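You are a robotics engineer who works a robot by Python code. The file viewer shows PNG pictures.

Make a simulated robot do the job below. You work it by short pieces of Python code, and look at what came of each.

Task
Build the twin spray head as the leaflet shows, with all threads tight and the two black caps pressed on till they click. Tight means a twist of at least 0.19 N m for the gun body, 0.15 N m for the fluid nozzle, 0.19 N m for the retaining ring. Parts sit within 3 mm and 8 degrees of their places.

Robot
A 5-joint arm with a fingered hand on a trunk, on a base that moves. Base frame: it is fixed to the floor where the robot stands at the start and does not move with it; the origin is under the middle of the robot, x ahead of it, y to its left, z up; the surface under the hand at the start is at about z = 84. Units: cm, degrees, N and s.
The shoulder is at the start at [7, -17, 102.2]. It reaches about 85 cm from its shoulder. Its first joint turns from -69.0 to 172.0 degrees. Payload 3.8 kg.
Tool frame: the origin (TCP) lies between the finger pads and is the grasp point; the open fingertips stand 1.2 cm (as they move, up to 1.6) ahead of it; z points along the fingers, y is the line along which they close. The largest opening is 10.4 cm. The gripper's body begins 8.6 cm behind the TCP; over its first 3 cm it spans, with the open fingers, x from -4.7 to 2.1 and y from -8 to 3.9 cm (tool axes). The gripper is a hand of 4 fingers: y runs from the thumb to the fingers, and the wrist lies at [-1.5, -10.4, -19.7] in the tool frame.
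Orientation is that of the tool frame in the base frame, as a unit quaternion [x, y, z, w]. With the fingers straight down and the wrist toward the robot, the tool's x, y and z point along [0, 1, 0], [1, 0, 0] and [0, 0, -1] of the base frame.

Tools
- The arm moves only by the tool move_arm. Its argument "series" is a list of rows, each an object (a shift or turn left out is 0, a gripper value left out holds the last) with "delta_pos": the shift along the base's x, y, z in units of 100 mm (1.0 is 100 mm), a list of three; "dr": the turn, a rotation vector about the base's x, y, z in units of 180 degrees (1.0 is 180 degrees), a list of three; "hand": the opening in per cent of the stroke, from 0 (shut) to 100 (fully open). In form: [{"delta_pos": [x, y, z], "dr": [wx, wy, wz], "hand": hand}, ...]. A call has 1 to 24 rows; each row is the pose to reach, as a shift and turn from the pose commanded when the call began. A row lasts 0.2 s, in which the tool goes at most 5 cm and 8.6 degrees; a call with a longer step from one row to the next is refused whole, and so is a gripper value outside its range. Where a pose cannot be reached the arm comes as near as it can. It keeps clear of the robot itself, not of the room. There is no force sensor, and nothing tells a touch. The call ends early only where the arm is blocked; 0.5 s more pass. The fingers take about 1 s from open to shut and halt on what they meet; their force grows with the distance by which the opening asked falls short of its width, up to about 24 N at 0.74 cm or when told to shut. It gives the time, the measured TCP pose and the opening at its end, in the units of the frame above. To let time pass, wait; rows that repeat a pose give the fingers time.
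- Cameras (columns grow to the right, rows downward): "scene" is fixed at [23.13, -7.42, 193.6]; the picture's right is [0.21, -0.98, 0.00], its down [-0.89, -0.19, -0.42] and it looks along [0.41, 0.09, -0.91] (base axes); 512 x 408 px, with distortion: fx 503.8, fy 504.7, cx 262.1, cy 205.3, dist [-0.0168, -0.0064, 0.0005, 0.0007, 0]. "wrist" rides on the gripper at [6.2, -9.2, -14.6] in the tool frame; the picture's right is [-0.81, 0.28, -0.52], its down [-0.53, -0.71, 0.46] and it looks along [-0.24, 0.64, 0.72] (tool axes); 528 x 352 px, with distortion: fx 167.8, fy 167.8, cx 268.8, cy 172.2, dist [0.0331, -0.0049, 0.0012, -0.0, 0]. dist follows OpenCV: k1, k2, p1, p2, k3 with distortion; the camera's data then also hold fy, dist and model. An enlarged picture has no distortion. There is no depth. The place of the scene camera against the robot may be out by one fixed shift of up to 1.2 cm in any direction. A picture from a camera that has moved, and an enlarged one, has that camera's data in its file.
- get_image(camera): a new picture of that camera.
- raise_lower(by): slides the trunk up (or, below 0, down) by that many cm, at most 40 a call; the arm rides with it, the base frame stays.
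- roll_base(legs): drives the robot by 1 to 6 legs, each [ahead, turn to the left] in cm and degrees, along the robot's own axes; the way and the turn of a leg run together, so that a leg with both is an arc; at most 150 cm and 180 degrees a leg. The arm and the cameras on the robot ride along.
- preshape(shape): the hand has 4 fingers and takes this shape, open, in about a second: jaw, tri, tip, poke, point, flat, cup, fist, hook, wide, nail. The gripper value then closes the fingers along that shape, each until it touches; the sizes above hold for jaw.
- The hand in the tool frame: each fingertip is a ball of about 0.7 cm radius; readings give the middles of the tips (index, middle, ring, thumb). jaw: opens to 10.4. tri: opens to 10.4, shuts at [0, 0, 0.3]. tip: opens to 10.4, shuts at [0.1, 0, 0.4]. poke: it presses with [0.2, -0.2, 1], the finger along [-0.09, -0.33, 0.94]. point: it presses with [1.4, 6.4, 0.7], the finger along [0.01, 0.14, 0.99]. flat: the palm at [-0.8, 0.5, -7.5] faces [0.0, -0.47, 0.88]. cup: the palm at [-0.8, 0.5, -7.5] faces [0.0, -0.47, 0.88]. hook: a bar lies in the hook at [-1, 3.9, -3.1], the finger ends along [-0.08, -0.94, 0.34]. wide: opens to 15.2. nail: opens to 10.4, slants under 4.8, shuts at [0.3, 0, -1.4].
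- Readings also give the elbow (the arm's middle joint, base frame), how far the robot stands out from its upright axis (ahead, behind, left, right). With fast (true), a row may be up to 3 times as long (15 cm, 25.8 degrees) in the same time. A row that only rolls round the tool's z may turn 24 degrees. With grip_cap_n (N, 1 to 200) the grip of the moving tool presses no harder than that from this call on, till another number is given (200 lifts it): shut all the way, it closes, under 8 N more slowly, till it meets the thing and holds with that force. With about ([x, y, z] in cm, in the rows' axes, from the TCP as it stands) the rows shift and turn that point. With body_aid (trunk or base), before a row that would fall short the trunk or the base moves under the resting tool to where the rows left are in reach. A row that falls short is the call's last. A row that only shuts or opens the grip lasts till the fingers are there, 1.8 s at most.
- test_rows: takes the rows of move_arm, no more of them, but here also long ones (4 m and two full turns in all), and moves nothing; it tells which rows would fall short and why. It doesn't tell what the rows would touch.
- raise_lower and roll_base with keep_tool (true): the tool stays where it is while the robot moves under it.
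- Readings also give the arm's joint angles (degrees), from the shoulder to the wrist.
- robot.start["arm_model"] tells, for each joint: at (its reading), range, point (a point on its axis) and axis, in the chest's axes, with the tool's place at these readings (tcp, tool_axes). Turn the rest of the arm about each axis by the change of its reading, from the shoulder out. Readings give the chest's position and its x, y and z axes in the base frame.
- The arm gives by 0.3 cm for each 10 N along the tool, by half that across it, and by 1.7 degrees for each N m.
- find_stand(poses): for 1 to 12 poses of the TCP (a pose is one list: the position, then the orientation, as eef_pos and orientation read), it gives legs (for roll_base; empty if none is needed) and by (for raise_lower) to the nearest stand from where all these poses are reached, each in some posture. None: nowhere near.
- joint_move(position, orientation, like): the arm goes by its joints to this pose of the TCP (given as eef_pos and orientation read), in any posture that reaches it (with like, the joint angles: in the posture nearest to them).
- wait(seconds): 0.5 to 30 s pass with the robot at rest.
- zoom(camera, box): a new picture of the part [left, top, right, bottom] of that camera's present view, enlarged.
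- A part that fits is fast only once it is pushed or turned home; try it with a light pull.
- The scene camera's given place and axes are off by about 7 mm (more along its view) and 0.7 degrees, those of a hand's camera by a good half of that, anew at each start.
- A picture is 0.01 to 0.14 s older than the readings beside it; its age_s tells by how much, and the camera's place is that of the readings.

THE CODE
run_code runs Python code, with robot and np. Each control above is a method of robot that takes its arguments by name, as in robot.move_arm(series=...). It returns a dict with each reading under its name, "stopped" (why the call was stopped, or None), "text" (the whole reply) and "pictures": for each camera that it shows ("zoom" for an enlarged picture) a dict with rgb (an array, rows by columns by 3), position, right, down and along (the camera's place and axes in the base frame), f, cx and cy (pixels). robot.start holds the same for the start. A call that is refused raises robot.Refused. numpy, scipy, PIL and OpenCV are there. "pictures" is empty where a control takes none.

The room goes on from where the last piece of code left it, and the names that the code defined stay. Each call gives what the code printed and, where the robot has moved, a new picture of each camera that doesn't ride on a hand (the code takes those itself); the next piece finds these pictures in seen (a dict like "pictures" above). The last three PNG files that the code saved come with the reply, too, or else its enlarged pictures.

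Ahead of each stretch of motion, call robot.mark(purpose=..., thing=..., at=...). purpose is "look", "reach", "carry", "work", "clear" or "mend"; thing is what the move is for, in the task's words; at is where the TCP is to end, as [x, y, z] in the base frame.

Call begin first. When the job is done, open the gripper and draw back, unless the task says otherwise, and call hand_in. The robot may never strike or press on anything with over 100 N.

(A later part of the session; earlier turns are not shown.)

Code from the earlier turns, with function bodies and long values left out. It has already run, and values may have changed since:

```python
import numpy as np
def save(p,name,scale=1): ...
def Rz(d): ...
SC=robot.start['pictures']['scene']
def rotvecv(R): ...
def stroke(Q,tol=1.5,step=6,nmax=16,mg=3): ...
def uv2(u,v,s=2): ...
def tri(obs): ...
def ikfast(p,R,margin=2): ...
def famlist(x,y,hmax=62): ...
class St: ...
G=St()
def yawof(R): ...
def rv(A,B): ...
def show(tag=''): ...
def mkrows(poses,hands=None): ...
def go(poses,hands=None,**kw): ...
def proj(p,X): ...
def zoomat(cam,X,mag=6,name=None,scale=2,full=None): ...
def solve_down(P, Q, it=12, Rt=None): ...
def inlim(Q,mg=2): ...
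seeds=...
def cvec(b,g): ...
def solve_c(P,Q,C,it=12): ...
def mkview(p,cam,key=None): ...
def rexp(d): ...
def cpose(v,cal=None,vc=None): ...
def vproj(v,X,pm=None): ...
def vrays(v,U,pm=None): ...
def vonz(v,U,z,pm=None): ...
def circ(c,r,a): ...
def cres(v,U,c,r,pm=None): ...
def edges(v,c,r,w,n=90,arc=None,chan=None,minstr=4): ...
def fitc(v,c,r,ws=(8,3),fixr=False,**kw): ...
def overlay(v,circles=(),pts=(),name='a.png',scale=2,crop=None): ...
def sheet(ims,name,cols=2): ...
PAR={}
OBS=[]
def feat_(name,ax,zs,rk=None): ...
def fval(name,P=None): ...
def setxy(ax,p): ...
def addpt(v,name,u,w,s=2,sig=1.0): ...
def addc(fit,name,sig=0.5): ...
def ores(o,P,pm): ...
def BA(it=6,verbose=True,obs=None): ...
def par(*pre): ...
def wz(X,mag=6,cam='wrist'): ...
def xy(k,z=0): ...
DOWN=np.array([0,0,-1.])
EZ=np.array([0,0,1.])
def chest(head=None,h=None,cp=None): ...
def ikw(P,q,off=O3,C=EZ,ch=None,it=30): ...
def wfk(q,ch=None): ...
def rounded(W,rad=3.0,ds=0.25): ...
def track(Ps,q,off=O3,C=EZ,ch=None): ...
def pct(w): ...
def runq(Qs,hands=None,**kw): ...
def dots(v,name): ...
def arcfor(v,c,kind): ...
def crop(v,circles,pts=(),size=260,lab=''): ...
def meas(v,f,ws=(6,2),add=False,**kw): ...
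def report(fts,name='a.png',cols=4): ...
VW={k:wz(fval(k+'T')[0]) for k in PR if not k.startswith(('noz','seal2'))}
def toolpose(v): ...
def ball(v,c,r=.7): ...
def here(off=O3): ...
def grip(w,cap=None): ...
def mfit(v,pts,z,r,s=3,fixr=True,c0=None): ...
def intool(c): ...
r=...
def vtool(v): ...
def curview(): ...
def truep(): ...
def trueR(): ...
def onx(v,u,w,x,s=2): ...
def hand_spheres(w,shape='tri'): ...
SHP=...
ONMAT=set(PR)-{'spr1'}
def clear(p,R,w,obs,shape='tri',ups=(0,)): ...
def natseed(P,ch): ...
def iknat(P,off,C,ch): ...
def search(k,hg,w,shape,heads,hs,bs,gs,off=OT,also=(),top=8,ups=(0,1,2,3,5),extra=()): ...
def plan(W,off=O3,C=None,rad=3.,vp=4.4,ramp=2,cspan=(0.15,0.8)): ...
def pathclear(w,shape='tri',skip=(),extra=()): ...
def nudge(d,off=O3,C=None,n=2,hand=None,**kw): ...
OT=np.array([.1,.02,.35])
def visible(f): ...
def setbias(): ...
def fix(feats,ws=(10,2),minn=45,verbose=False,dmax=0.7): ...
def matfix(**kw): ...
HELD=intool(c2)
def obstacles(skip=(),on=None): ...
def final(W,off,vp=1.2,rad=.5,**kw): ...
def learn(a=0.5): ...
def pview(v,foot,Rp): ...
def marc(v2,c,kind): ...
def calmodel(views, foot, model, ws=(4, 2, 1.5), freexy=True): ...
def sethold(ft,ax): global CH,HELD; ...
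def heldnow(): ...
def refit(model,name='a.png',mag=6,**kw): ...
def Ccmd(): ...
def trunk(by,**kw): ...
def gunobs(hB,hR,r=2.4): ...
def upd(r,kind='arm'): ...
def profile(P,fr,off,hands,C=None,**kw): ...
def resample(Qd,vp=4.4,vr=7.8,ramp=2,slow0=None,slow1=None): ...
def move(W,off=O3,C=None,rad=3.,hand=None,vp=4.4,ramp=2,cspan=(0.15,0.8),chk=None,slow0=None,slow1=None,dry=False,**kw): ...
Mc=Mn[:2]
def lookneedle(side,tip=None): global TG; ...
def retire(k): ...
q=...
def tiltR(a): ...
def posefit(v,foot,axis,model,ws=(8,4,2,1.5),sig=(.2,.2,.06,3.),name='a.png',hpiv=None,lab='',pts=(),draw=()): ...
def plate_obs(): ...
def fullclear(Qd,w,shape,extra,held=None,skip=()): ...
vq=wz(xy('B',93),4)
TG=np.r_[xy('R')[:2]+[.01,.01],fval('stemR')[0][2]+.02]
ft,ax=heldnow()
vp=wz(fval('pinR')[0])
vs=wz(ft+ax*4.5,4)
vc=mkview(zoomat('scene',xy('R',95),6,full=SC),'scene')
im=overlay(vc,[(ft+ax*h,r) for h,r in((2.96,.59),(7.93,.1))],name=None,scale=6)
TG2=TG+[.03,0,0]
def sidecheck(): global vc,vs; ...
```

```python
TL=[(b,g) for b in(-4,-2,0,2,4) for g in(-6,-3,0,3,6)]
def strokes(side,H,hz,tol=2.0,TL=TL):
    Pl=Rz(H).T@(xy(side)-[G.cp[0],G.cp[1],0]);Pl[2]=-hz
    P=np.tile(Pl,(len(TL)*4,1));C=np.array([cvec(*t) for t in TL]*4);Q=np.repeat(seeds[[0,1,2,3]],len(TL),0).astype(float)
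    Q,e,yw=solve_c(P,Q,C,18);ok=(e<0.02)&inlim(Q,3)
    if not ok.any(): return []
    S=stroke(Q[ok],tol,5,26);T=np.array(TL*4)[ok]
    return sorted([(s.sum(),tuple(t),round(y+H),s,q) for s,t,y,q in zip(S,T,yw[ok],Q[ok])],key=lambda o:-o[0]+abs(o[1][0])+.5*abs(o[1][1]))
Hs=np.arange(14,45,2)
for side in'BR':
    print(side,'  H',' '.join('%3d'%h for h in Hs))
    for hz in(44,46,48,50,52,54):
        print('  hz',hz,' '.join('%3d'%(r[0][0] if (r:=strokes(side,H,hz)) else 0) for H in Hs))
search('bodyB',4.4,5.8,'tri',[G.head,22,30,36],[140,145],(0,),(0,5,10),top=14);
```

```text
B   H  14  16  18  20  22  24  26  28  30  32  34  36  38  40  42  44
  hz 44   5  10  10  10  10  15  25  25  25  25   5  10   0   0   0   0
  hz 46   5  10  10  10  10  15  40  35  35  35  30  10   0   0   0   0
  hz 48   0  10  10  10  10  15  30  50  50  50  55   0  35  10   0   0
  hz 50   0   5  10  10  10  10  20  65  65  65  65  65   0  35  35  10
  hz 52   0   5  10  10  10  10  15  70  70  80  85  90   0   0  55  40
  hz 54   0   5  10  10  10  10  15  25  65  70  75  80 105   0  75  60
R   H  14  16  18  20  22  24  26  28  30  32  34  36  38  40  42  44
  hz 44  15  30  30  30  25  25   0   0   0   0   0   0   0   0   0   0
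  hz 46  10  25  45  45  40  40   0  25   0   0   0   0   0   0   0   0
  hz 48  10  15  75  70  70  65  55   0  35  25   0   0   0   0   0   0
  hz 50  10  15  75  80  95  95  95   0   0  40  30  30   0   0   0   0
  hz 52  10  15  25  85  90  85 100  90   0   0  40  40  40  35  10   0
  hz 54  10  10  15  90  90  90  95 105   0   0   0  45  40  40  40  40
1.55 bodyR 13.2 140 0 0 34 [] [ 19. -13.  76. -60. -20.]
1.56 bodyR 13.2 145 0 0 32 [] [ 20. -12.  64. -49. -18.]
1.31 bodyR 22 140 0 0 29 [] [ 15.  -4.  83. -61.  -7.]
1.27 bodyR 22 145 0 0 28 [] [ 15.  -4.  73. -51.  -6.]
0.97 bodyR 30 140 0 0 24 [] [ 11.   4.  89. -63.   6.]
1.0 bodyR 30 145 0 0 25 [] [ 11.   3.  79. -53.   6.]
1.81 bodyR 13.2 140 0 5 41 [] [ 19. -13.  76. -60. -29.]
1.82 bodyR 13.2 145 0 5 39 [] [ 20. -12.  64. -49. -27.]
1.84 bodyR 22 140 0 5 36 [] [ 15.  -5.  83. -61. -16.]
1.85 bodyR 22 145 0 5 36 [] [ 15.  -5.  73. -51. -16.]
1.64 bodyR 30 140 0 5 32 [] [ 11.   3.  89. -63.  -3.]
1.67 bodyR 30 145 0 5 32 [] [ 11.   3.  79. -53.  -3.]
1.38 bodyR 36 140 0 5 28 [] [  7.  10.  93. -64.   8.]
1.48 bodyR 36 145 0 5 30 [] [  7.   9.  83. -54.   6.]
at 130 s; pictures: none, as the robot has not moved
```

```python
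for side,HH in(('B',(29,31,33,35)),('R',(19,21,23,25))):
    for H in HH:
        r=strokes(side,H,53.5)
        print(side,H,[(int(o[0]),o[1],int(o[2]+o[3][0]),int(o[2]-o[3][1])) for o in r[:3]],'lean0',[(int(o[0]),int(o[2]+o[3][0]),int(o[2]-o[3][1])) for o in r if o[1]==(0,0)][:2])
        ch=chest(H,148.3)
        print('     descent',[(z,None if (q:=iknat(xy(side,z),OT,EZ,ch)) is None else round(yawof(wfk(q,ch)[1]))) for z in(106,104,102,100,97,94.5)])
vb=VW['bodyB'];Mb0=[(0,2.35),(.85,2.35),(5.2,2.35),(5.5,2.2),(6.9,1.9),(7,.62),(8.46,.5)]
v=mkview(zoomat('scene',xy('bodyB',89),6,full=SC),'scene')
overlay(v,[(xy('bodyB',PAR['zmat']+h),r) for h,r in Mb0],name='a.png')
v13=[o['v'] for o in OBS if o['f']=='bodyBH' and o['v']['key']==13][0]
overlay(v13,[(xy('bodyB',PAR['zmat']+h),r) for h,r in Mb0],name='b.png')
```

```text
B 29 [(75, (np.int64(4), np.int64(-6)), -57, -132), (75, (np.int64(4), np.int64(6)), -36, -111), (75, (np.int64(4), np.int64(-6)), -57, -132)] lean0 [(15, -33, -48), (15, -33, -48)]
     descent [(106, None), (104, -74), (102, -65), (100, -57), (97, -46), (94.5, -39)]
B 31 [(75, (np.int64(2), np.int64(-6)), -53, -128), (75, (np.int64(2), np.int64(6)), -35, -110), (75, (np.int64(2), np.int64(-6)), -53, -128)] lean0 [(20, -34, -54), (20, -34, -54)]
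     descent [(106, None), (104, None), (102, None), (100, -75), (97, -56), (94.5, -45)]
B 33 [(80, (np.int64(0), np.int64(6)), -29, -109), (75, (np.int64(0), np.int64(0)), -40, -115), (75, (np.int64(0), np.int64(0)), -40, -115)] lean0 [(75, -40, -115), (75, -40, -115)]
     descent [(106, None), (104, None), (102, None), (100, None), (97, None), (94.5, -56)]
B 35 [(85, (np.int64(-2), np.int64(-6)), -38, -123), (85, (np.int64(-2), np.int64(6)), -23, -108), (85, (np.int64(-2), np.int64(-6)), -38, -123)] lean0 []
     descent [(106, None), (104, None), (102, None), (100, None), (97, None), (94.5, None)]
R 19 [(25, (np.int64(4), np.int64(0)), -59, -84), (25, (np.int64(4), np.int64(0)), -59, -84), (25, (np.int64(4), np.int64(0)), -59, -84)] lean0 [(10, -45, -55), (10, -45, -55)]
     descent [(106, -85), (104, -79), (102, -72), (100, -66), (97, -57), (94.5, -51)]
R 21 [(85, (np.int64(4), np.int64(6)), -54, -139), (85, (np.int64(4), np.int64(6)), -54, -139), (80, (np.int64(4), np.int64(3)), -64, -144)] lean0 [(15, -51, -66), (15, -51, -66)]
     descent [(106, None), (104, None), (102, -89), (100, -79), (97, -66), (94.5, -57)]
R 23 [(85, (np.int64(2), np.int64(3)), -60, -145), (85, (np.int64(2), np.int64(3)), -60, -145), (85, (np.int64(2), np.int64(6)), -54, -139)] lean0 [(30, -56, -86), (30, -56, -86)]
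     descent [(106, None), (104, None), (102, None), (100, None), (97, -82), (94.5, -66)]
R 25 [(90, (np.int64(-2), np.int64(0)), -53, -143), (90, (np.int64(-2), np.int64(0)), -53, -143), (90, (np.int64(-2), np.int64(0)), -53, -143)] lean0 [(85, -64, -149), (65, -67, -132)]
     descent [(106, None), (104, None), (102, None), (100, None), (97, None), (94.5, None)]
at 130 s; pictures: a.png, b.png
```

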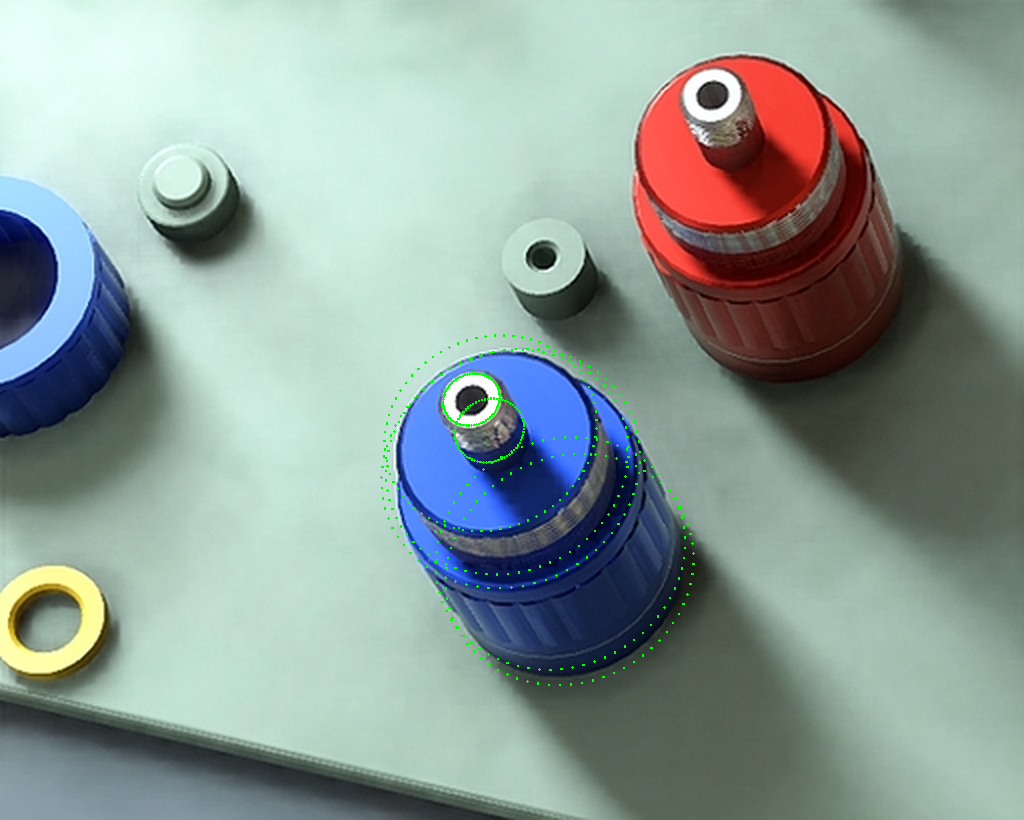

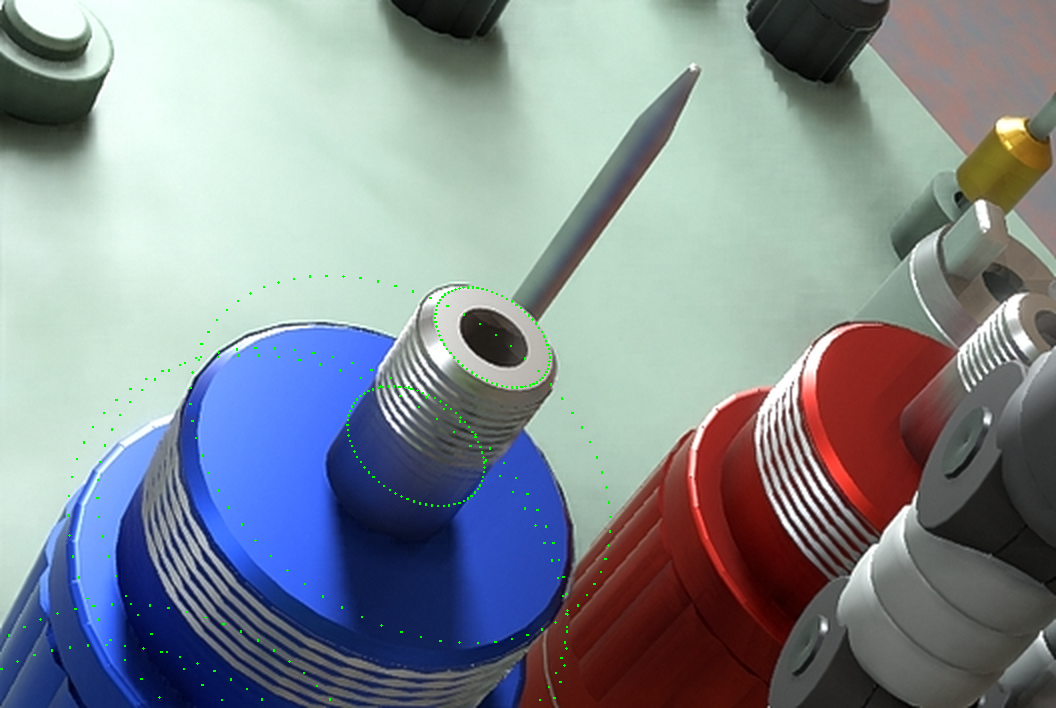

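```python
def turnto(H,ahead=0.):
    r=upd(robot.roll_base(legs=[[float(ahead),float(H-G.head)]]),'base')
    G.cmd=wfk(G.qc);print('base',G.cp,round(G.head,2),'t',r['time_s'],'q-qc',(G.q-G.qc).round(2))
trunk(148.3-G.cp[2])
upd(robot.preshape(shape='tri'))
SHP['bod']=[(2.25,4.95),(1.87,6.5),(.62,8.5)]
Pg=xy('bodyB',PAR['zmat']+4.0)
robot.mark(purpose='reach',thing='blue gun body',at=list(Pg))
turnto(28.5);show()
sv=mkview(zoomat('scene',(xy('B',92)+xy('R',92))/2,4.5,full=SC),'scene');overlay(sv,[(xy(s,z),r) for s in'BR' for z,r in((98.7,.1),(93.7,.59))],name='a.png')
```

```text
trunk 131.04100000000003 -> 148.36 t 132.6
base [  1.14   16.58  148.302] 28.47 t 135.1 q-qc [-0.12  0.39  0.52 -0.64  0.49]
 t=135.1 p=[ 64.87   0.67 110.55] yaw=-152.1 z=[0.251 0.968 0.024] open=10.14 q=[-10.   44.4  62.8  41.5 135.3] chest=[  1.14   16.58  148.302] head=28.47 | meas-fk [0.051 0.061 0.023] [0.11 0.05 0.04] | meas-cmd [0.217 0.036 0.245] [0.04 0.35 0.03]
at 135 s; pictures: scene, a.png
```

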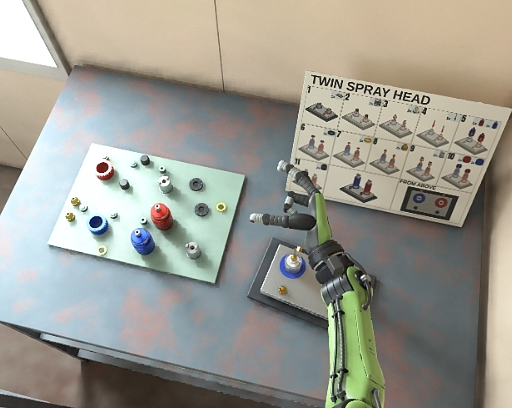

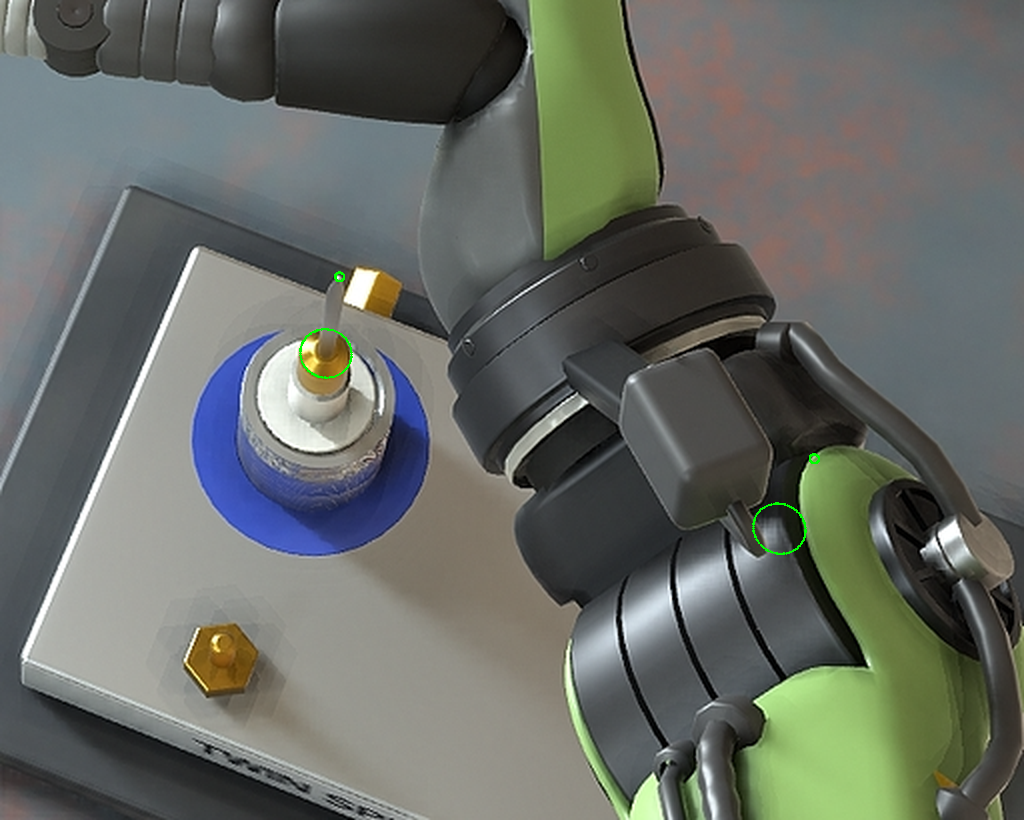

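```python
def GOBS(hB=98.8,hR=98.8,rB=.6,rR=.6): return [('gunB',PAR['B.x'],PAR['B.y'],rB,hB),('gunR',PAR['R.x'],PAR['R.y'],rR,hR),('sockB',PAR['B.x'],PAR['B.y'],1.9,90.8),('sockR',PAR['R.x'],PAR['R.y'],1.9,90.8)]
OB=np.array([.05,0,.36]);G.bias=np.array([.2,0,.25])
Qs=move([Pg+[0,0,13],Pg+[0,0,6]],OB,EZ,rad=5,cspan=(0,.85),dry=True);print(len(Qs),G.dense[::len(G.dense)//6].round().tolist(),fullclear(G.dense[::3],7,'tri',GOBS()))
runq(Qs,[pct(5.9)]*len(Qs));show();matfix()
Mb=[[8.46,.29,None,None],[8.46,.52,None,[-.33,-.33,-.33]],[6.35,1.85,'far',None],[.85,2.2,'near',[.33,.33,.33]]]
vs=wz(xy('bodyB',89.5),4);overlay(vs,[(xy('bodyB',PAR['zmat']+m[0]),m[1]) for m in Mb]+[(xy('bodyB',PAR['zmat']+.1),2.2),(xy('bodyB',PAR['zmat']+4.9),2.2)],name='a.png')
sv=mkview(zoomat('scene',(xy('B',92)+xy('R',92))/2,4.5,full=SC),'scene');overlay(sv,[(xy(s,z),r) for s in'BR' for z,r in((98.7,.1),(93.7,.59))],name='b.png')
```

```text
21 [[-10.0, 44.0, 62.0, 42.0, 135.0], [-13.0, 40.0, 76.0, 26.0, 127.0], [-16.0, 36.0, 99.0, -15.0, 112.0], [-2.0, 20.0, 109.0, -64.0, 74.0], [9.0, 10.0, 102.0, -74.0, 30.0], [11.0, 3.0, 94.0, -69.0, 5.0], [11.0, 2.0, 83.0, -57.0, 3.0]] {'bodyB': (3.12, 0.98), 'bodyR': (3.31, 0.98)}
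 t=139.7 p=[58.36 27.77 95.28] yaw=25.3 z=[ 0.002 -0.001 -1.   ] open=5.93 q=[ 11.4   2.   83.2 -57.6   3.3] chest=[  1.085  16.655 148.299] head=28.46 | meas-fk [ 0.071 -0.083  0.04 ] [-0.1  -0.06 -0.1 ] | meas-cmd [0.222 0.012 0.43 ] [-0.06 -0.1  -0.25]
fix [('seal2O', 0.2), ('bodyBH', 0.1), ('ringRI', 0.2), ('ringBI', 0.1), ('cap1C', 0.5)] no ['air1H']
bias [0.142 0.017 0.342] rot [-0.02  0.   -0.18] q-qc [ 0.29  0.08  0.38 -0.62  0.15] vc [-0.04  0.02 -0.  ]
at 140 s; pictures: scene, a.png, b.png
```

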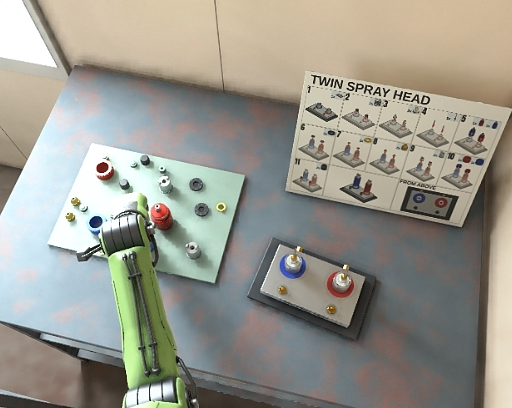

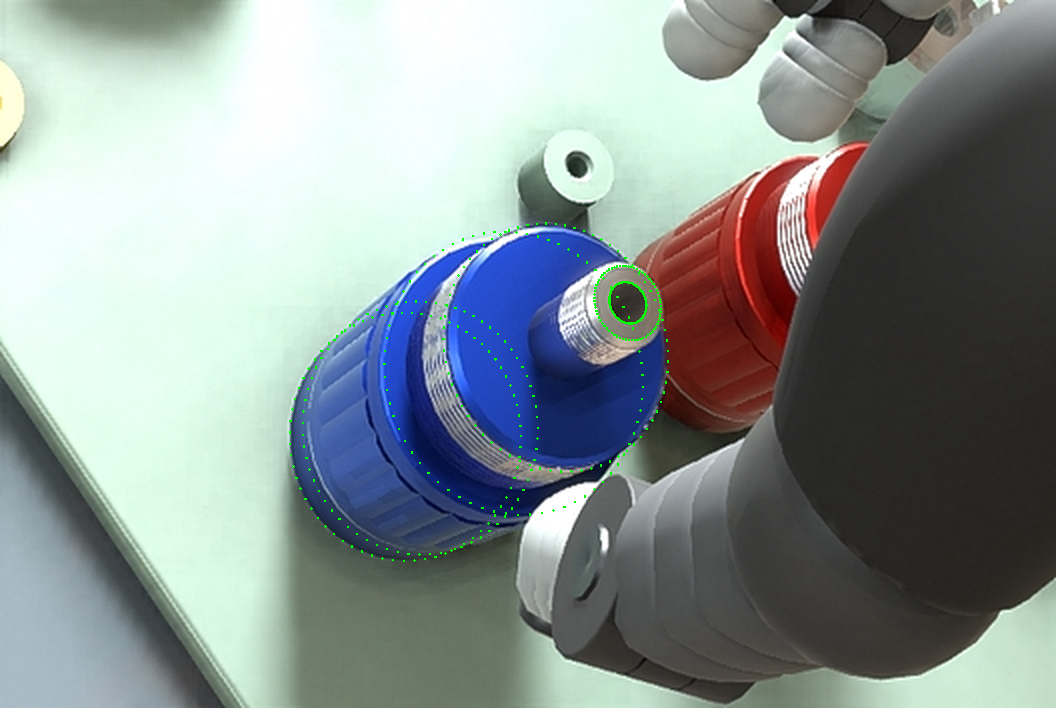

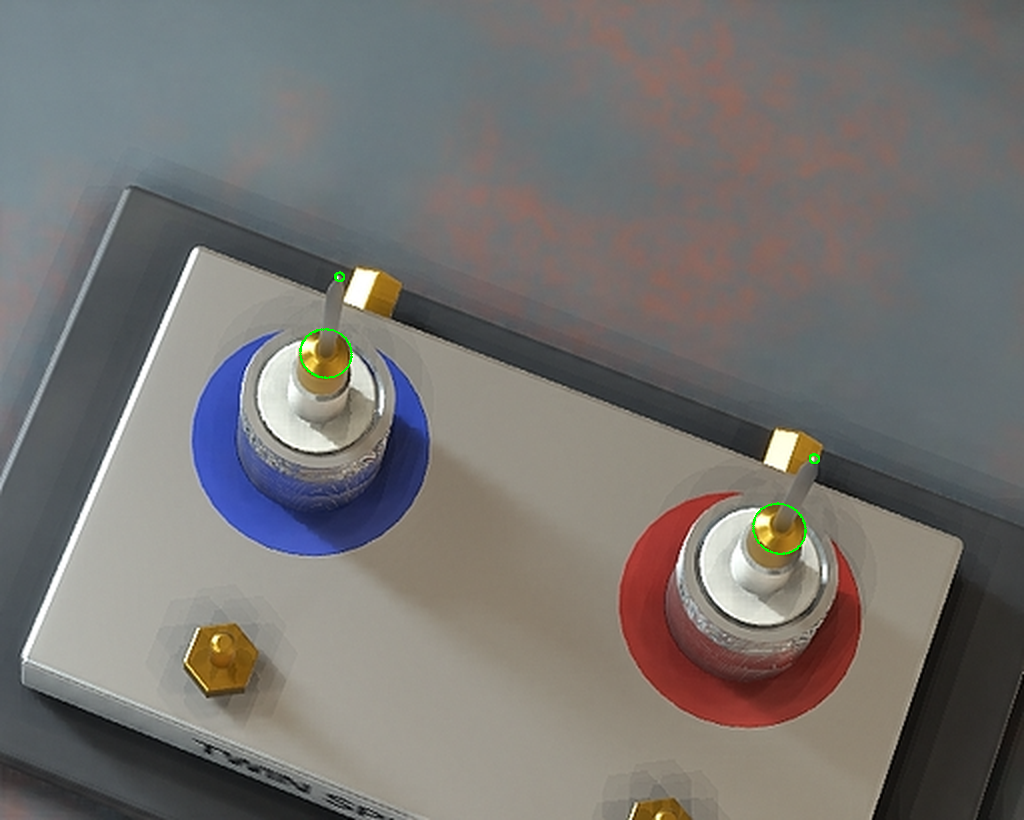

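```python
PAR.update(hhold=1.36,rhold=.8,rpegT=.47,hpegS=.8,rpegS=.97)
for i in'12': setxy('hold'+i,xy('ndl'+i));feat_('hold'+i+'O','hold'+i,['zmat','hhold'],'rhold')
for k in'ABCD': feat_('peg'+k+'C','peg'+k,['zmat','hpeg'],'rpegT')
LM=['hold1O','hold2O','pegAC','pegBC','pegCC','pegDC']
F=report([meas(mkview(zoomat('scene',fval(f)[0],6,full=SC),'scene'),f,ws=(3,2)) for f in LM]+[meas(wz(fval(f)[0]),f,ws=(5,2)) for f in LM if visible(f)],'b.png')
Pg=xy('bodyB',PAR['zmat']+3.8)
move([Pg+[0,0,3.5],Pg],OB,vp=2.4,rad=.5,slow1=(.3,.8),chk=(5.9,'tri',('bodyB',)))
matfix();G.bslow=G.bias.copy();print('off',here(OB)-xy('bodyB',PAR['zmat']+3.8))
vs=wz(xy('bodyB',89.5),3.6)
Mb=[[8.46,.29,None,None],[8.46,.52,None,[-.33,-.33,-.33]],[6.35,1.83,'far',None],[.85,2.2,'near',[.33,.33,.33]],[4.85,2.2,'far',None],[.12,2.2,'near',[.33,.33,.33]]]
foot,Mb=calmodel([vs],xy('bodyB',PAR['zmat']),Mb,freexy=False);print(np.array([m[:2] for m in Mb]));posefit(vs,foot,EZ,Mb,ws=(2,1.5));
```

```text
0 hold1O scene d [0.003 0.111] r 0.766 dr -0.034 n 23 rms 0.39
1 hold2O scene d [ 0.011 -0.007] r 0.795 dr -0.005 n 81 rms 0.13
2 pegAC scene d [0.048 0.051] r 0.476 dr 0.006 n 56 rms 0.30
3 pegBC scene d [0.03  0.055] r 0.454 dr -0.016 n 86 rms 0.41
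4 pegCC scene d [-0.022  0.031] r 0.469 dr -0.001 n 80 rms 0.35
5 pegDC scene d [-0.028  0.058] r 0.460 dr -0.010 n 77 rms 0.40
6 hold1O 65 d [-0.001  0.01 ] r 0.797 dr -0.003 n 90 rms 0.14
7 pegAC 65 d [0.006 0.024] r 0.439 dr -0.031 n 71 rms 0.14
8 pegBC 65 d [0.014 0.048] r 0.446 dr -0.024 n 72 rms 0.25
9 pegDC 65 d [-0.25  -0.119] r 0.396 dr -0.074 n 36 rms 0.37
path clearance (1.2088460990949734, 'bodyR')
fix [('seal2O', 0.1), ('ringRI', 0.2), ('ringBI', 0.1)] no ['air1H']
bias [ 0.047 -0.046  0.288] rot [ 0.02  0.07 -0.28] q-qc [-0.03  0.09  0.7  -0.63  0.26] vc [ 0.08 -0.03  0.06]
off [-0.095 -0.065 -0.052]
[[8.544 0.295]
 [8.46  0.52 ]
 [6.382 1.807]
 [0.132 2.211]
 [5.023 2.091]
 [0.114 2.209]]
 moved [ 0.004  0.006 -0.019] piv [ 0.018 -0.001 -0.019] axis [ 0.003 -0.002  1.   ] tilt 0.2 inliers [9, 0, 22, 47, 10, 48] []
at 141 s; pictures: scene, b.png, a.png
```

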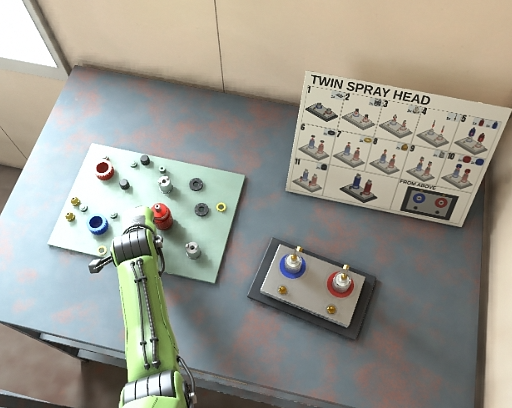

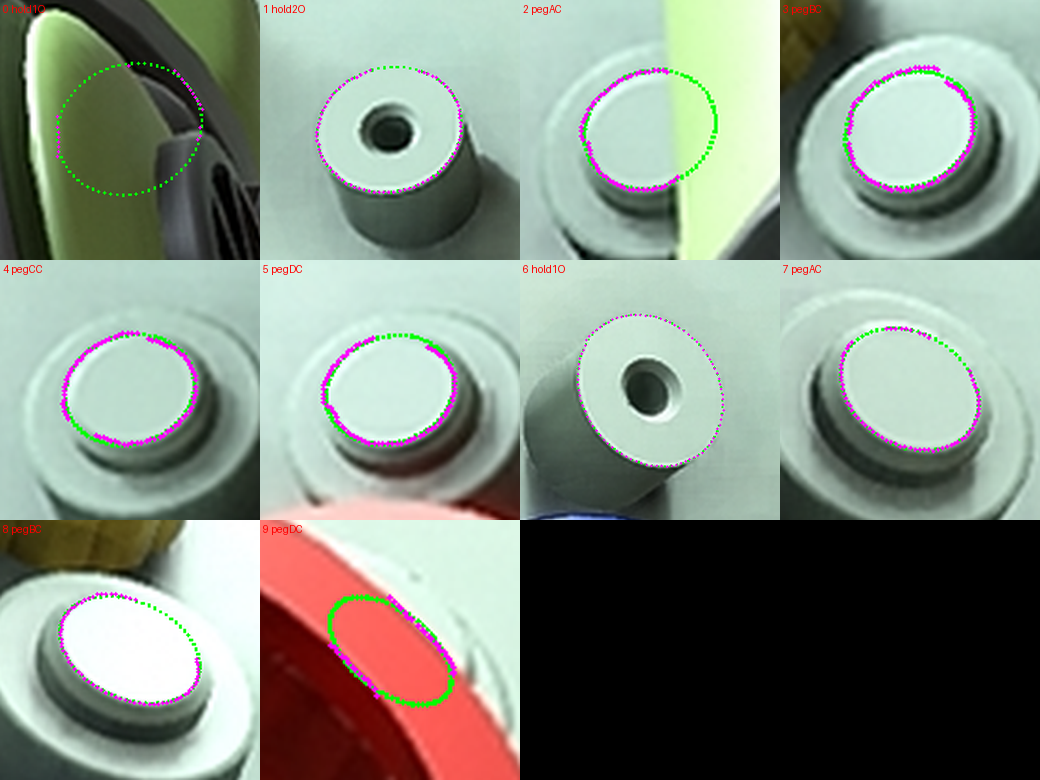

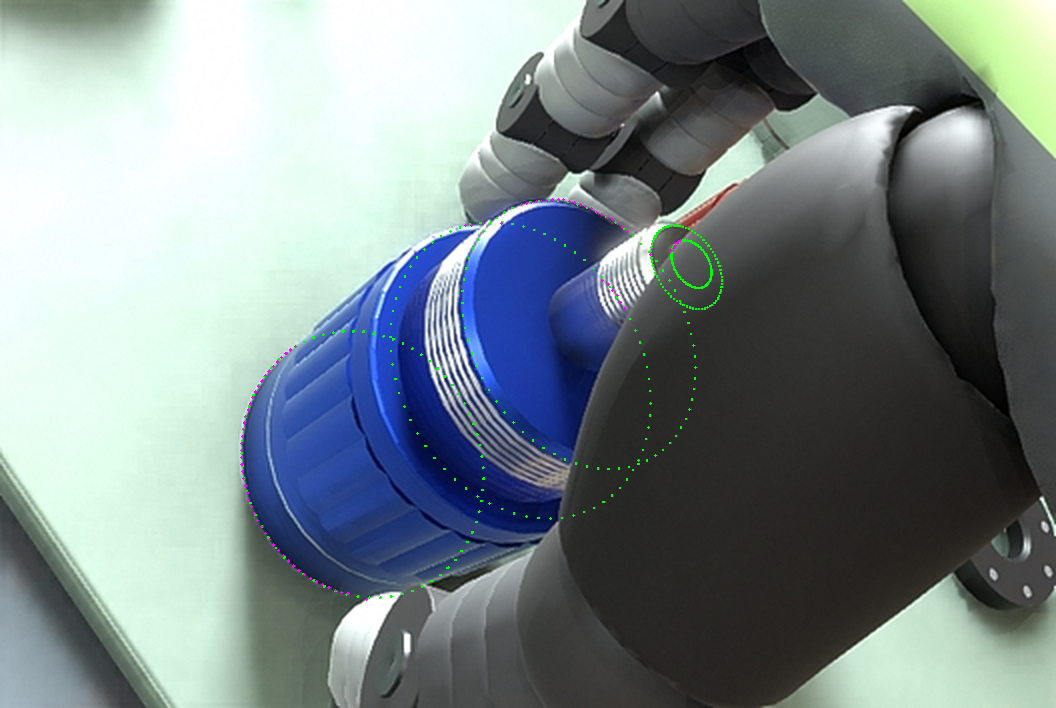

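```python
import inspect, types
fs=[k for k,v in globals().items() if isinstance(v,types.FunctionType)]
print(len(fs))
show()
```

```text
117
save (p, name, scale=1)
zoom (cam, box, name=None, scale=2)
least_squares (fun, x0, jac='2-point', bounds=(-inf, inf), method='trf', ftol=1e-08, xtol=1e-08, gtol=1e-08, x_scale=None, loss='linear', f_scale=1.0, diff_step=None, tr_solver=None, tr_options=None, jac_sparsity=None, max_nfev=None, verbose=0, args=(), kwargs=None, callback=None, workers=None)
rod (a, t)
fk (q, full=False)
Rz (d)
Rdown (yaw)
ik (p, R, qi, h0, base=(0, 0, 0))
frames (q)
ikall (p, R, margin=0, N=944)
ray (p, u, v)
onz (p, u, v, z)
rodv (a, t)
fkv (Q)
rotvecv (R)
gn (Q, pt, Rt, wt, it=4, lam=0.01)
stroke (Q, tol=1.5, step=6, nmax=16, mg=3)
uv2 (u, v, s=2)
tri (obs)
ikfast (p, R, margin=2)
famlist (x, y, hmax=62)
upd (r, kind='arm')
wfk (q, ch=None)
yawof (R)
rv (A, B)
show (tag='')
mkrows (poses, hands=None)
go (poses, hands=None, **kw)
resample (Qd, vp=4.4, vr=7.8, ramp=2, slow0=None, slow1=None)
proj (p, X)
zoomat (cam, X, mag=6, name=None, scale=2, full=None)
solve_down (P, Q, it=12, Rt=None)
inlim (Q, mg=2)
cvec (b, g)
solve_c (P, Q, C, it=12)
map_coordinates (input, coordinates, output=None, order=3, mode='constant', cval=0.0, prefilter=True)
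gaussian_filter (input, sigma, order=0, output=None, mode='reflect', cval=0.0, truncate=4.0, *, radius=None, axes=None)
mkview (p, cam, key=None)
rexp (d)
cpose (v, cal=None, vc=None)
vproj (v, X, pm=None)
vrays (v, U, pm=None)
vonz (v, U, z, pm=None)
circ (c, r, a)
cres (v, U, c, r, pm=None)
edges (v, c, r, w, n=90, arc=None, chan=None, minstr=4)
fitc (v, c, r, ws=(8, 3), fixr=False, **kw)
overlay (v, circles=(), pts=(), name='a.png', scale=2, crop=None)
sheet (ims, name, cols=2)
feat_ (name, ax, zs, rk=None)
fval (name, P=None)
setxy (ax, p)
addpt (v, name, u, w, s=2, sig=1.0)
addc (fit, name, sig=0.5)
ores (o, P, pm)
BA (it=6, verbose=True, obs=None)
par (*pre)
wz (X, mag=6, cam='wrist')
xy (k, z=0)
chest (head=None, h=None, cp=None)
ikw (P, q, off=array([0., 0., 0.]), C=array([0., 0., 1.]), ch=None, it=30)
rounded (W, rad=3.0, ds=0.25)
track (Ps, q, off=array([0., 0., 0.]), C=array([0., 0., 1.]), ch=None)
pct (w)
runq (Qs, hands=None, **kw)
dots (v, name)
arcfor (v, c, kind)
crop (v, circles, pts=(), size=260, lab='')
meas (v, f, ws=(6, 2), add=False, **kw)
report (fts, name='a.png', cols=4)
toolpose (v)
ball (v, c, r=0.7)
truep ()
trueR ()
setbias ()
here (off=array([0., 0., 0.]))
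plan (W, off=array([0., 0., 0.]), C=None, rad=3.0, vp=4.4, ramp=2, cspan=(0.15, 0.8))
grip (w, cap=None)
mfit (v, pts, z, r, s=3, fixr=True, c0=None)
intool (c)
fix (feats, ws=(10, 2), minn=45, verbose=False, dmax=0.7)
nudge (d, off=array([0., 0., 0.]), C=None, n=2, hand=None, **kw)
vtool (v)
curview ()
onx (v, u, w, x, s=2)
hand_spheres (w, shape='tri')
obstacles (skip=(), on=None)
clear (p, R, w, obs, shape='tri', ups=(0,))
natseed (P, ch)
iknat (P, off, C, ch)
search (k, hg, w, shape, heads, hs, bs, gs, off=array([0.05, 0.05, 0.3 ]), also=(), top=8, ups=(0, 1, 2, 3, 5), extra=())
pathclear (w, shape='tri', skip=(), extra=())
visible (f)
matfix (**kw)
final (W, off, vp=1.2, rad=0.5, **kw)
learn (a=0.5)
pview (v, foot, Rp)
tiltR (a)
marc (v2, c, kind)
calmodel (views, foot, model, ws=(4, 2, 1.5), freexy=True)
posefit (v, foot, axis, model, ws=(8, 4, 2, 1.5), sig=(0.2, 0.2, 0.06, 3.0), name='a.png', hpiv=None, lab='', pts=(), draw=())
sethold (ft, ax)
heldnow ()
refit (model, name='a.png', mag=6, **kw)
Ccmd ()
trunk (by, **kw)
gunobs (hB, hR, r=2.4)
profile (P, fr, off, hands, C=None, **kw)
lookneedle (side, tip=None)
retire (k)
plate_obs ()
fullclear (Qd, w, shape, extra, held=None, skip=())
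sidecheck ()
strokes (side, H, hz, tol=2.0, TL=[(-4, -6), (-4, -3), (-4, 0), (-4, 3), (-4, 6), (-2, -6), (-2, -3), (-2, 0), (-2, 3), (-2, 6), (0, -6), (0, -3), (0, 0), (0, 3), (0, 6), (2, -6), (2, -3), (2, 0), (2, 3), (2, 6), (4, -6), (4, -3), (4, 0), (4, 3), (4, 6)])
turnto (H, ahead=0.0)
GOBS (hB=98.8, hR=98.8, rB=0.6, rR=0.6)
 t=141.4 p=[58.23 27.67 88.82] yaw=25.5 z=[-0.002  0.001 -1.   ] open=5.93 q=[ 13.    1.9  68.1 -44.1   3.2] chest=[  1.067  16.673 148.296] head=28.45 | meas-fk [-0.073 -0.057 -0.066] [-0.02  0.11  0.02] | meas-cmd [ 0.032 -0.071  0.263] [ 0.06  0.1  -0.21]
at 141 s; pictures: none, as the robot has not moved
```

```python
v=wz(foot+[0,0,4],4)
save(v,'a.png',2)
sc=robot.get_image(camera='scene')['pictures']['scene'];save(sc,'b.png',2)
```

```text
at 141 s; pictures: a.png, b.png
```

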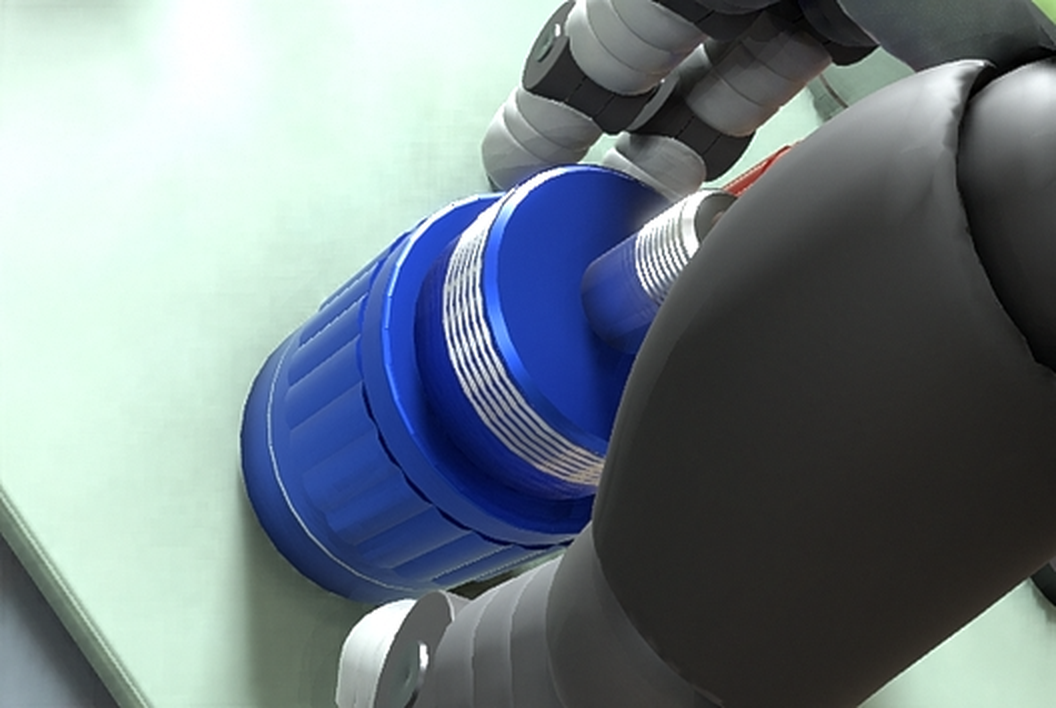

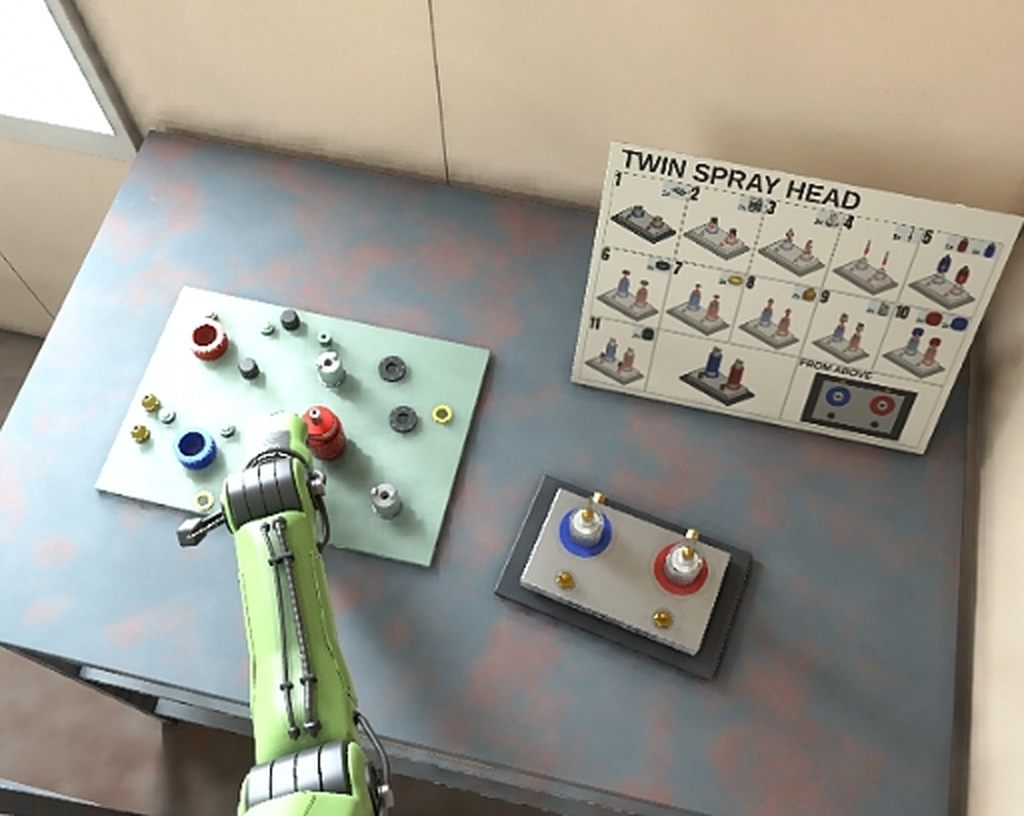

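```python
MB=[[6.382,1.807,'far',None],[0.114,2.209,'near',[.33]*3],[5.023,2.091,(-10,85),None]]
v0=wz(foot+[0,0,3.5],4.5)
ft,ax=posefit(v0,foot,EZ,MB,ws=(3,2,1.5),name='a.png',lab='open')
im0=G.im
grip(0,12)
v1=wz(foot+[0,0,3.5],4.5)
ft,ax=posefit(v1,foot,EZ,MB,name='b.png',lab='closed')
show()
```

```text
open moved [ 0.003  0.006 -0.018] piv [ 0.027 -0.006 -0.018] axis [ 0.006 -0.003  1.   ] tilt 0.4 inliers [21, 46, 16] []
opening 3.65 [[0.91, 2.49, 0.41], [-0.86, 2.33, 0.36], [-2.5, -0.73, -6.02], [0.05, -2.82, 0.25]]
closed moved [ 0.151 -0.012 -0.011] piv [-0.07   0.039 -0.018] axis [-0.058  0.013  0.998] tilt 3.4 inliers [5, 9, 17] []
 t=143.1 p=[58.23 27.65 88.81] yaw=25.5 z=[-0.002  0.001 -1.   ] open=3.65 q=[ 13.    1.9  68.  -44.1   3.2] chest=[  1.058  16.683 148.294] head=28.45 | meas-fk [-0.024 -0.06  -0.008] [0.03 0.02 0.02] | meas-cmd [ 0.032 -0.091  0.253] [ 0.06  0.1  -0.21]
at 143 s; pictures: scene, a.png, b.png
```

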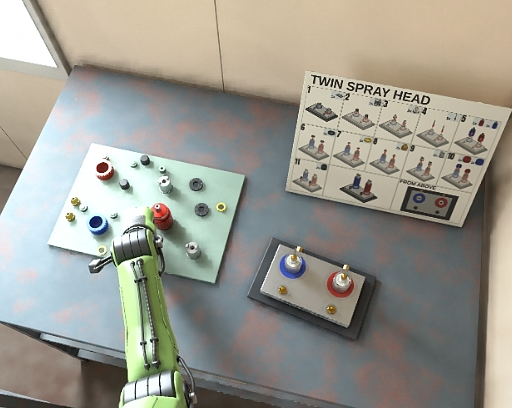

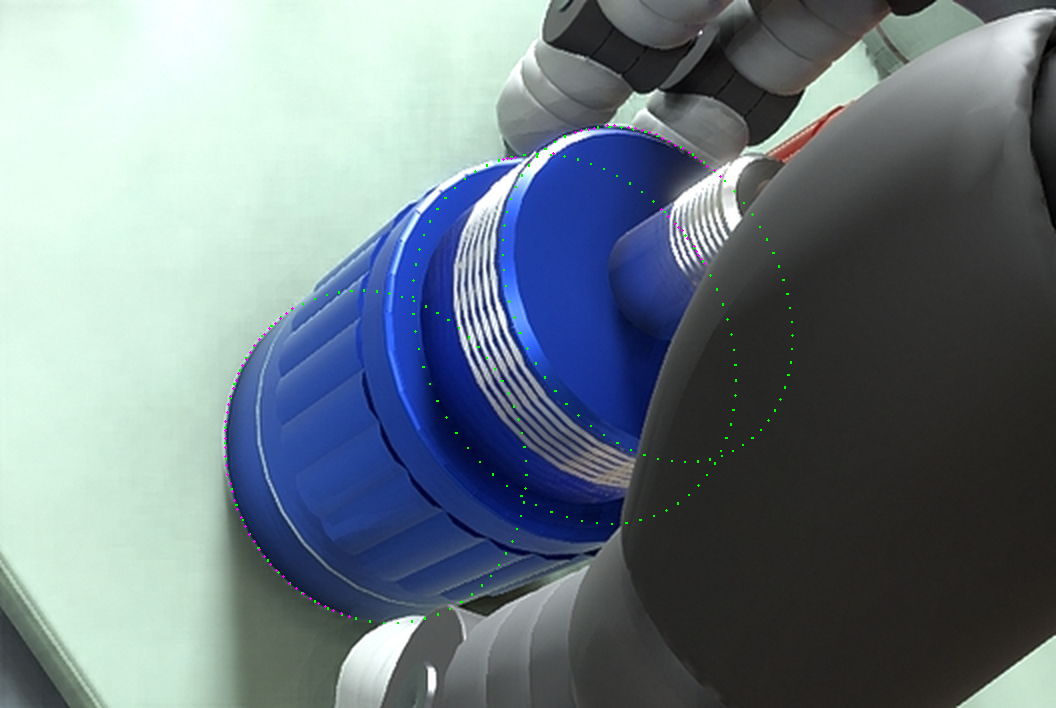

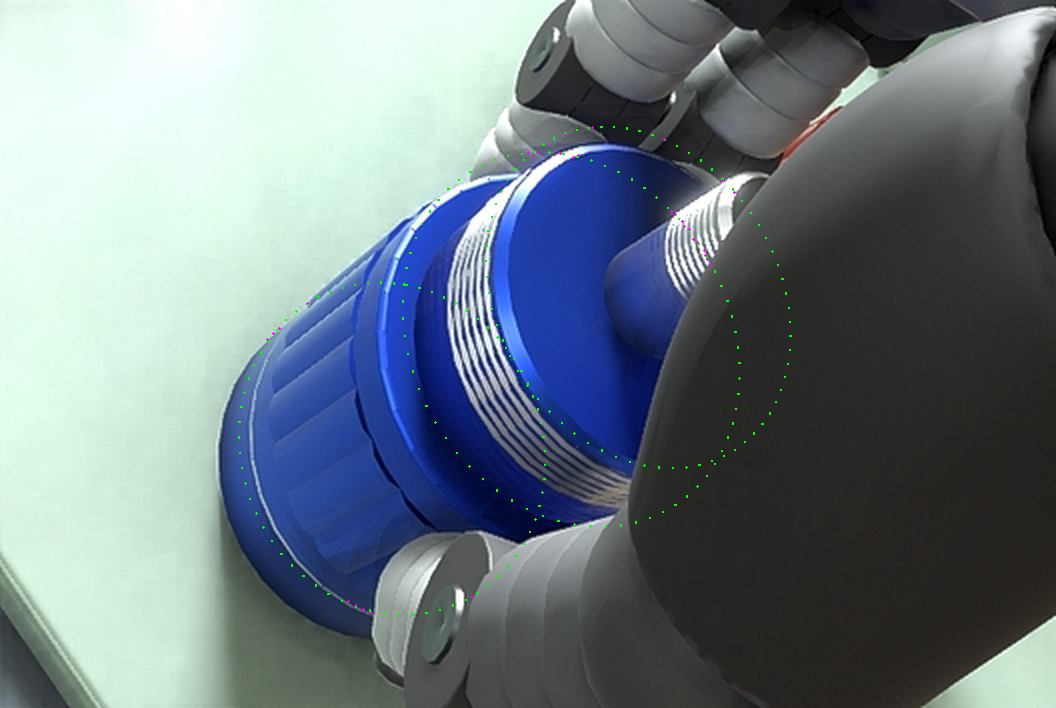

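```python
def tipcentre():
    T=np.array(G.st['fingertips'])[[0,1,3]];s=np.linalg.solve(np.c_[2*T[:,:2],np.ones(3)],(T[:,:2]**2).sum(1));return np.r_[s[:2],T[:,2].mean()],np.sqrt(s[2]+s[0]**2+s[1]**2)
print(tipcentre(), intool(foot+[0,0,3.8]))
f0=foot+trueR()@[0.03,-0.25,0]
ft,ax=posefit(v1,f0,EZ,MB,name='b.png',lab='closed')
print(intool(ft+ax*3.8))
```

```text
(array([ 0.254, -0.128,  0.34 ]), np.float64(2.699282237476987)) [0.014 0.181 0.234]
closed moved [-0.055  0.017 -0.022] piv [-0.071  0.004 -0.022] axis [-0.004 -0.003  1.   ] tilt 0.3 inliers [19, 50, 17] []
[ 0.078 -0.13   0.255]
at 143 s; pictures: b.png
```

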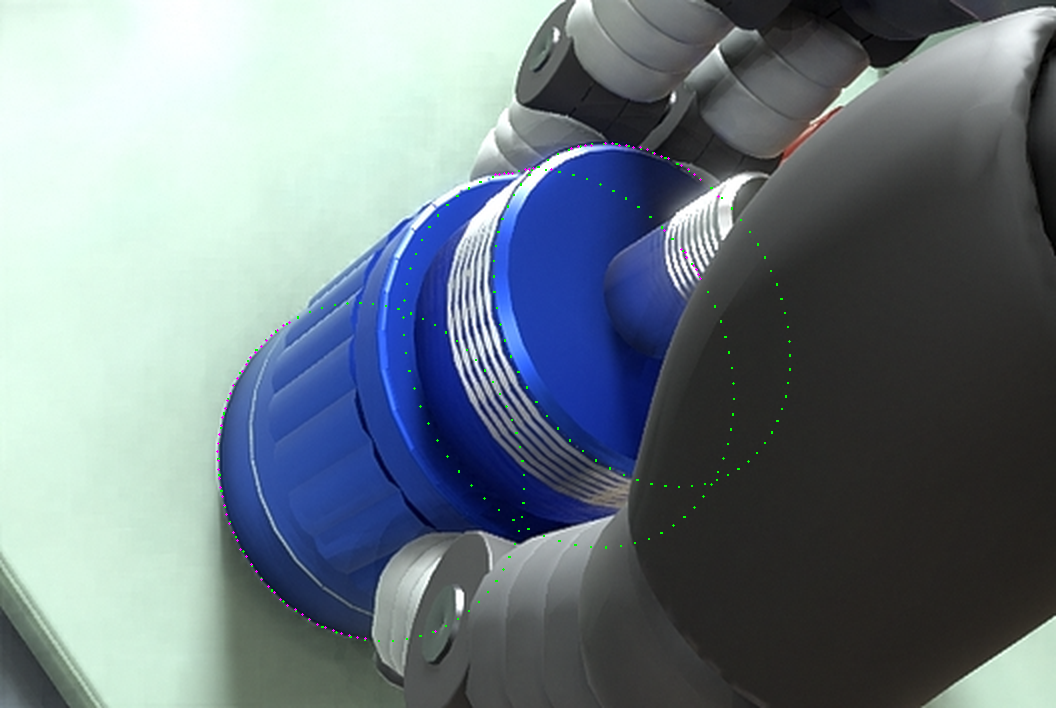

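```python
sethold(ft,ax)
retire('bodyB'); ONMAT.discard('bodyB')
OB=np.array([.08,-.13,.35])
p0=here(HELD);T=xy('B',99.5)
W=[p0+[0,0,7],np.r_[p0[:2]*.55+T[:2]*.45,99.5],T]
Qs=move(W,HELD,rad=5,dry=True,slow0=(0.6,0.8))
print(len(Qs),Qs[-1],yawof(wfk(Qs[-1])[1]),wfk(Qs[-1])[0])
print(fullclear(G.dense,3.7,'tri',GOBS(),held=[(0.6,.6),(2.2,2.2),(4,2.2)]))
for z in (99.5,97,95,93,91,89.2):
    q,e=ikw(xy('B',z),Qs[-1],HELD,G.cmd[1].T@DOWN);print(z,q.round(1),round(e,3),round(yawof(wfk(q)[1]),1))
```

```text
HELD [ 0.079 -0.106  4.055] CH [0.    0.006 1.   ]
18 [   2.874   37.028   96.411 -101.11    91.456] -65.54702817380641 [ 59.463  -6.036 103.267]
{'table': (0.35, 0.0), 'gunB': (0.41, 0.98), 'bodyR': (1.38, 0.0), 'holder': (2.68, 0.0)}
99.5 [   3.5   37.    96.3 -102.3   92.2] 0.0 -66.9
97 [ -0.2  36.9  95.3 -92.7  86.9] 0.0 -57.6
95 [ -2.6  36.7  93.7 -85.   82.8] 0.0 -50.6
93 [ -4.4  36.3  91.4 -77.4  78.5] 0.0 -44.1
91 [ -5.6  35.6  88.4 -70.1  74.3] 0.0 -38.2
89.2 [ -6.   34.8  85.2 -63.8  70.6] 0.0 -33.6
at 143 s; pictures: none, as the robot has not moved
```

```python
T=xy('B',99.7)
robot.mark(purpose='carry',thing='blue gun body',at=[float(x) for x in xy('B',94.2)])
W=[p0+[0,0,7],np.r_[p0[:2]*.55+T[:2]*.45,99.9],T]
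move(W,HELD,rad=5,slow0=(0.6,0.8))
show()
fix(['discB','discR','seal1O'],verbose=True)
ft,ax=refit(MB,mag=4.5)
print('foot-B',(ft-xy('B')).round(3),'axis',ax.round(3))
save(G.full,'b.png',2)
```

```text
t=147.1 p=[ 59.56  -5.96 103.78] yaw=-66.6 z=[-0.002 -0.    -1.   ] open=3.61 q=[   3.5   37.    96.8 -102.7   91.9] chest=[  1.058  16.682 148.293] head=28.45 | meas-fk [ 0.123 -0.059  0.019] [-0.03  0.03  0.05] | meas-cmd [0.099 0.076 0.313] [-0.02  0.11 -0.26]
  discB [0.01 0.03] 0.008 78 0.27 ok
  discR [-0.12  0.37] -0.122 22 0.38 NO
  seal1O [0.03 0.09] 0.004 34 0.12 NO
fix [('discB', 0.3)] no ['discR', 'seal1O']
bias [0.072 0.044 0.335] rot [ 0.    0.16 -0.42] q-qc [ 0.31 -0.03  0.35 -0.84  0.03] vc [-0.01 -0.04 -0.05]
 moved [-0.014 -0.038 -0.032] piv [ 0.015 -0.009 -0.033] axis [0.007 0.013 1.   ] tilt 0.9 inliers [12, 49, 15] []
HELD [ 0.051 -0.077  4.088] CH [-0.009  0.01   1.   ]
foot-B [-0.008  0.054 99.715] axis [0.007 0.013 1.   ]
at 147 s; pictures: scene, a.png, b.png
```

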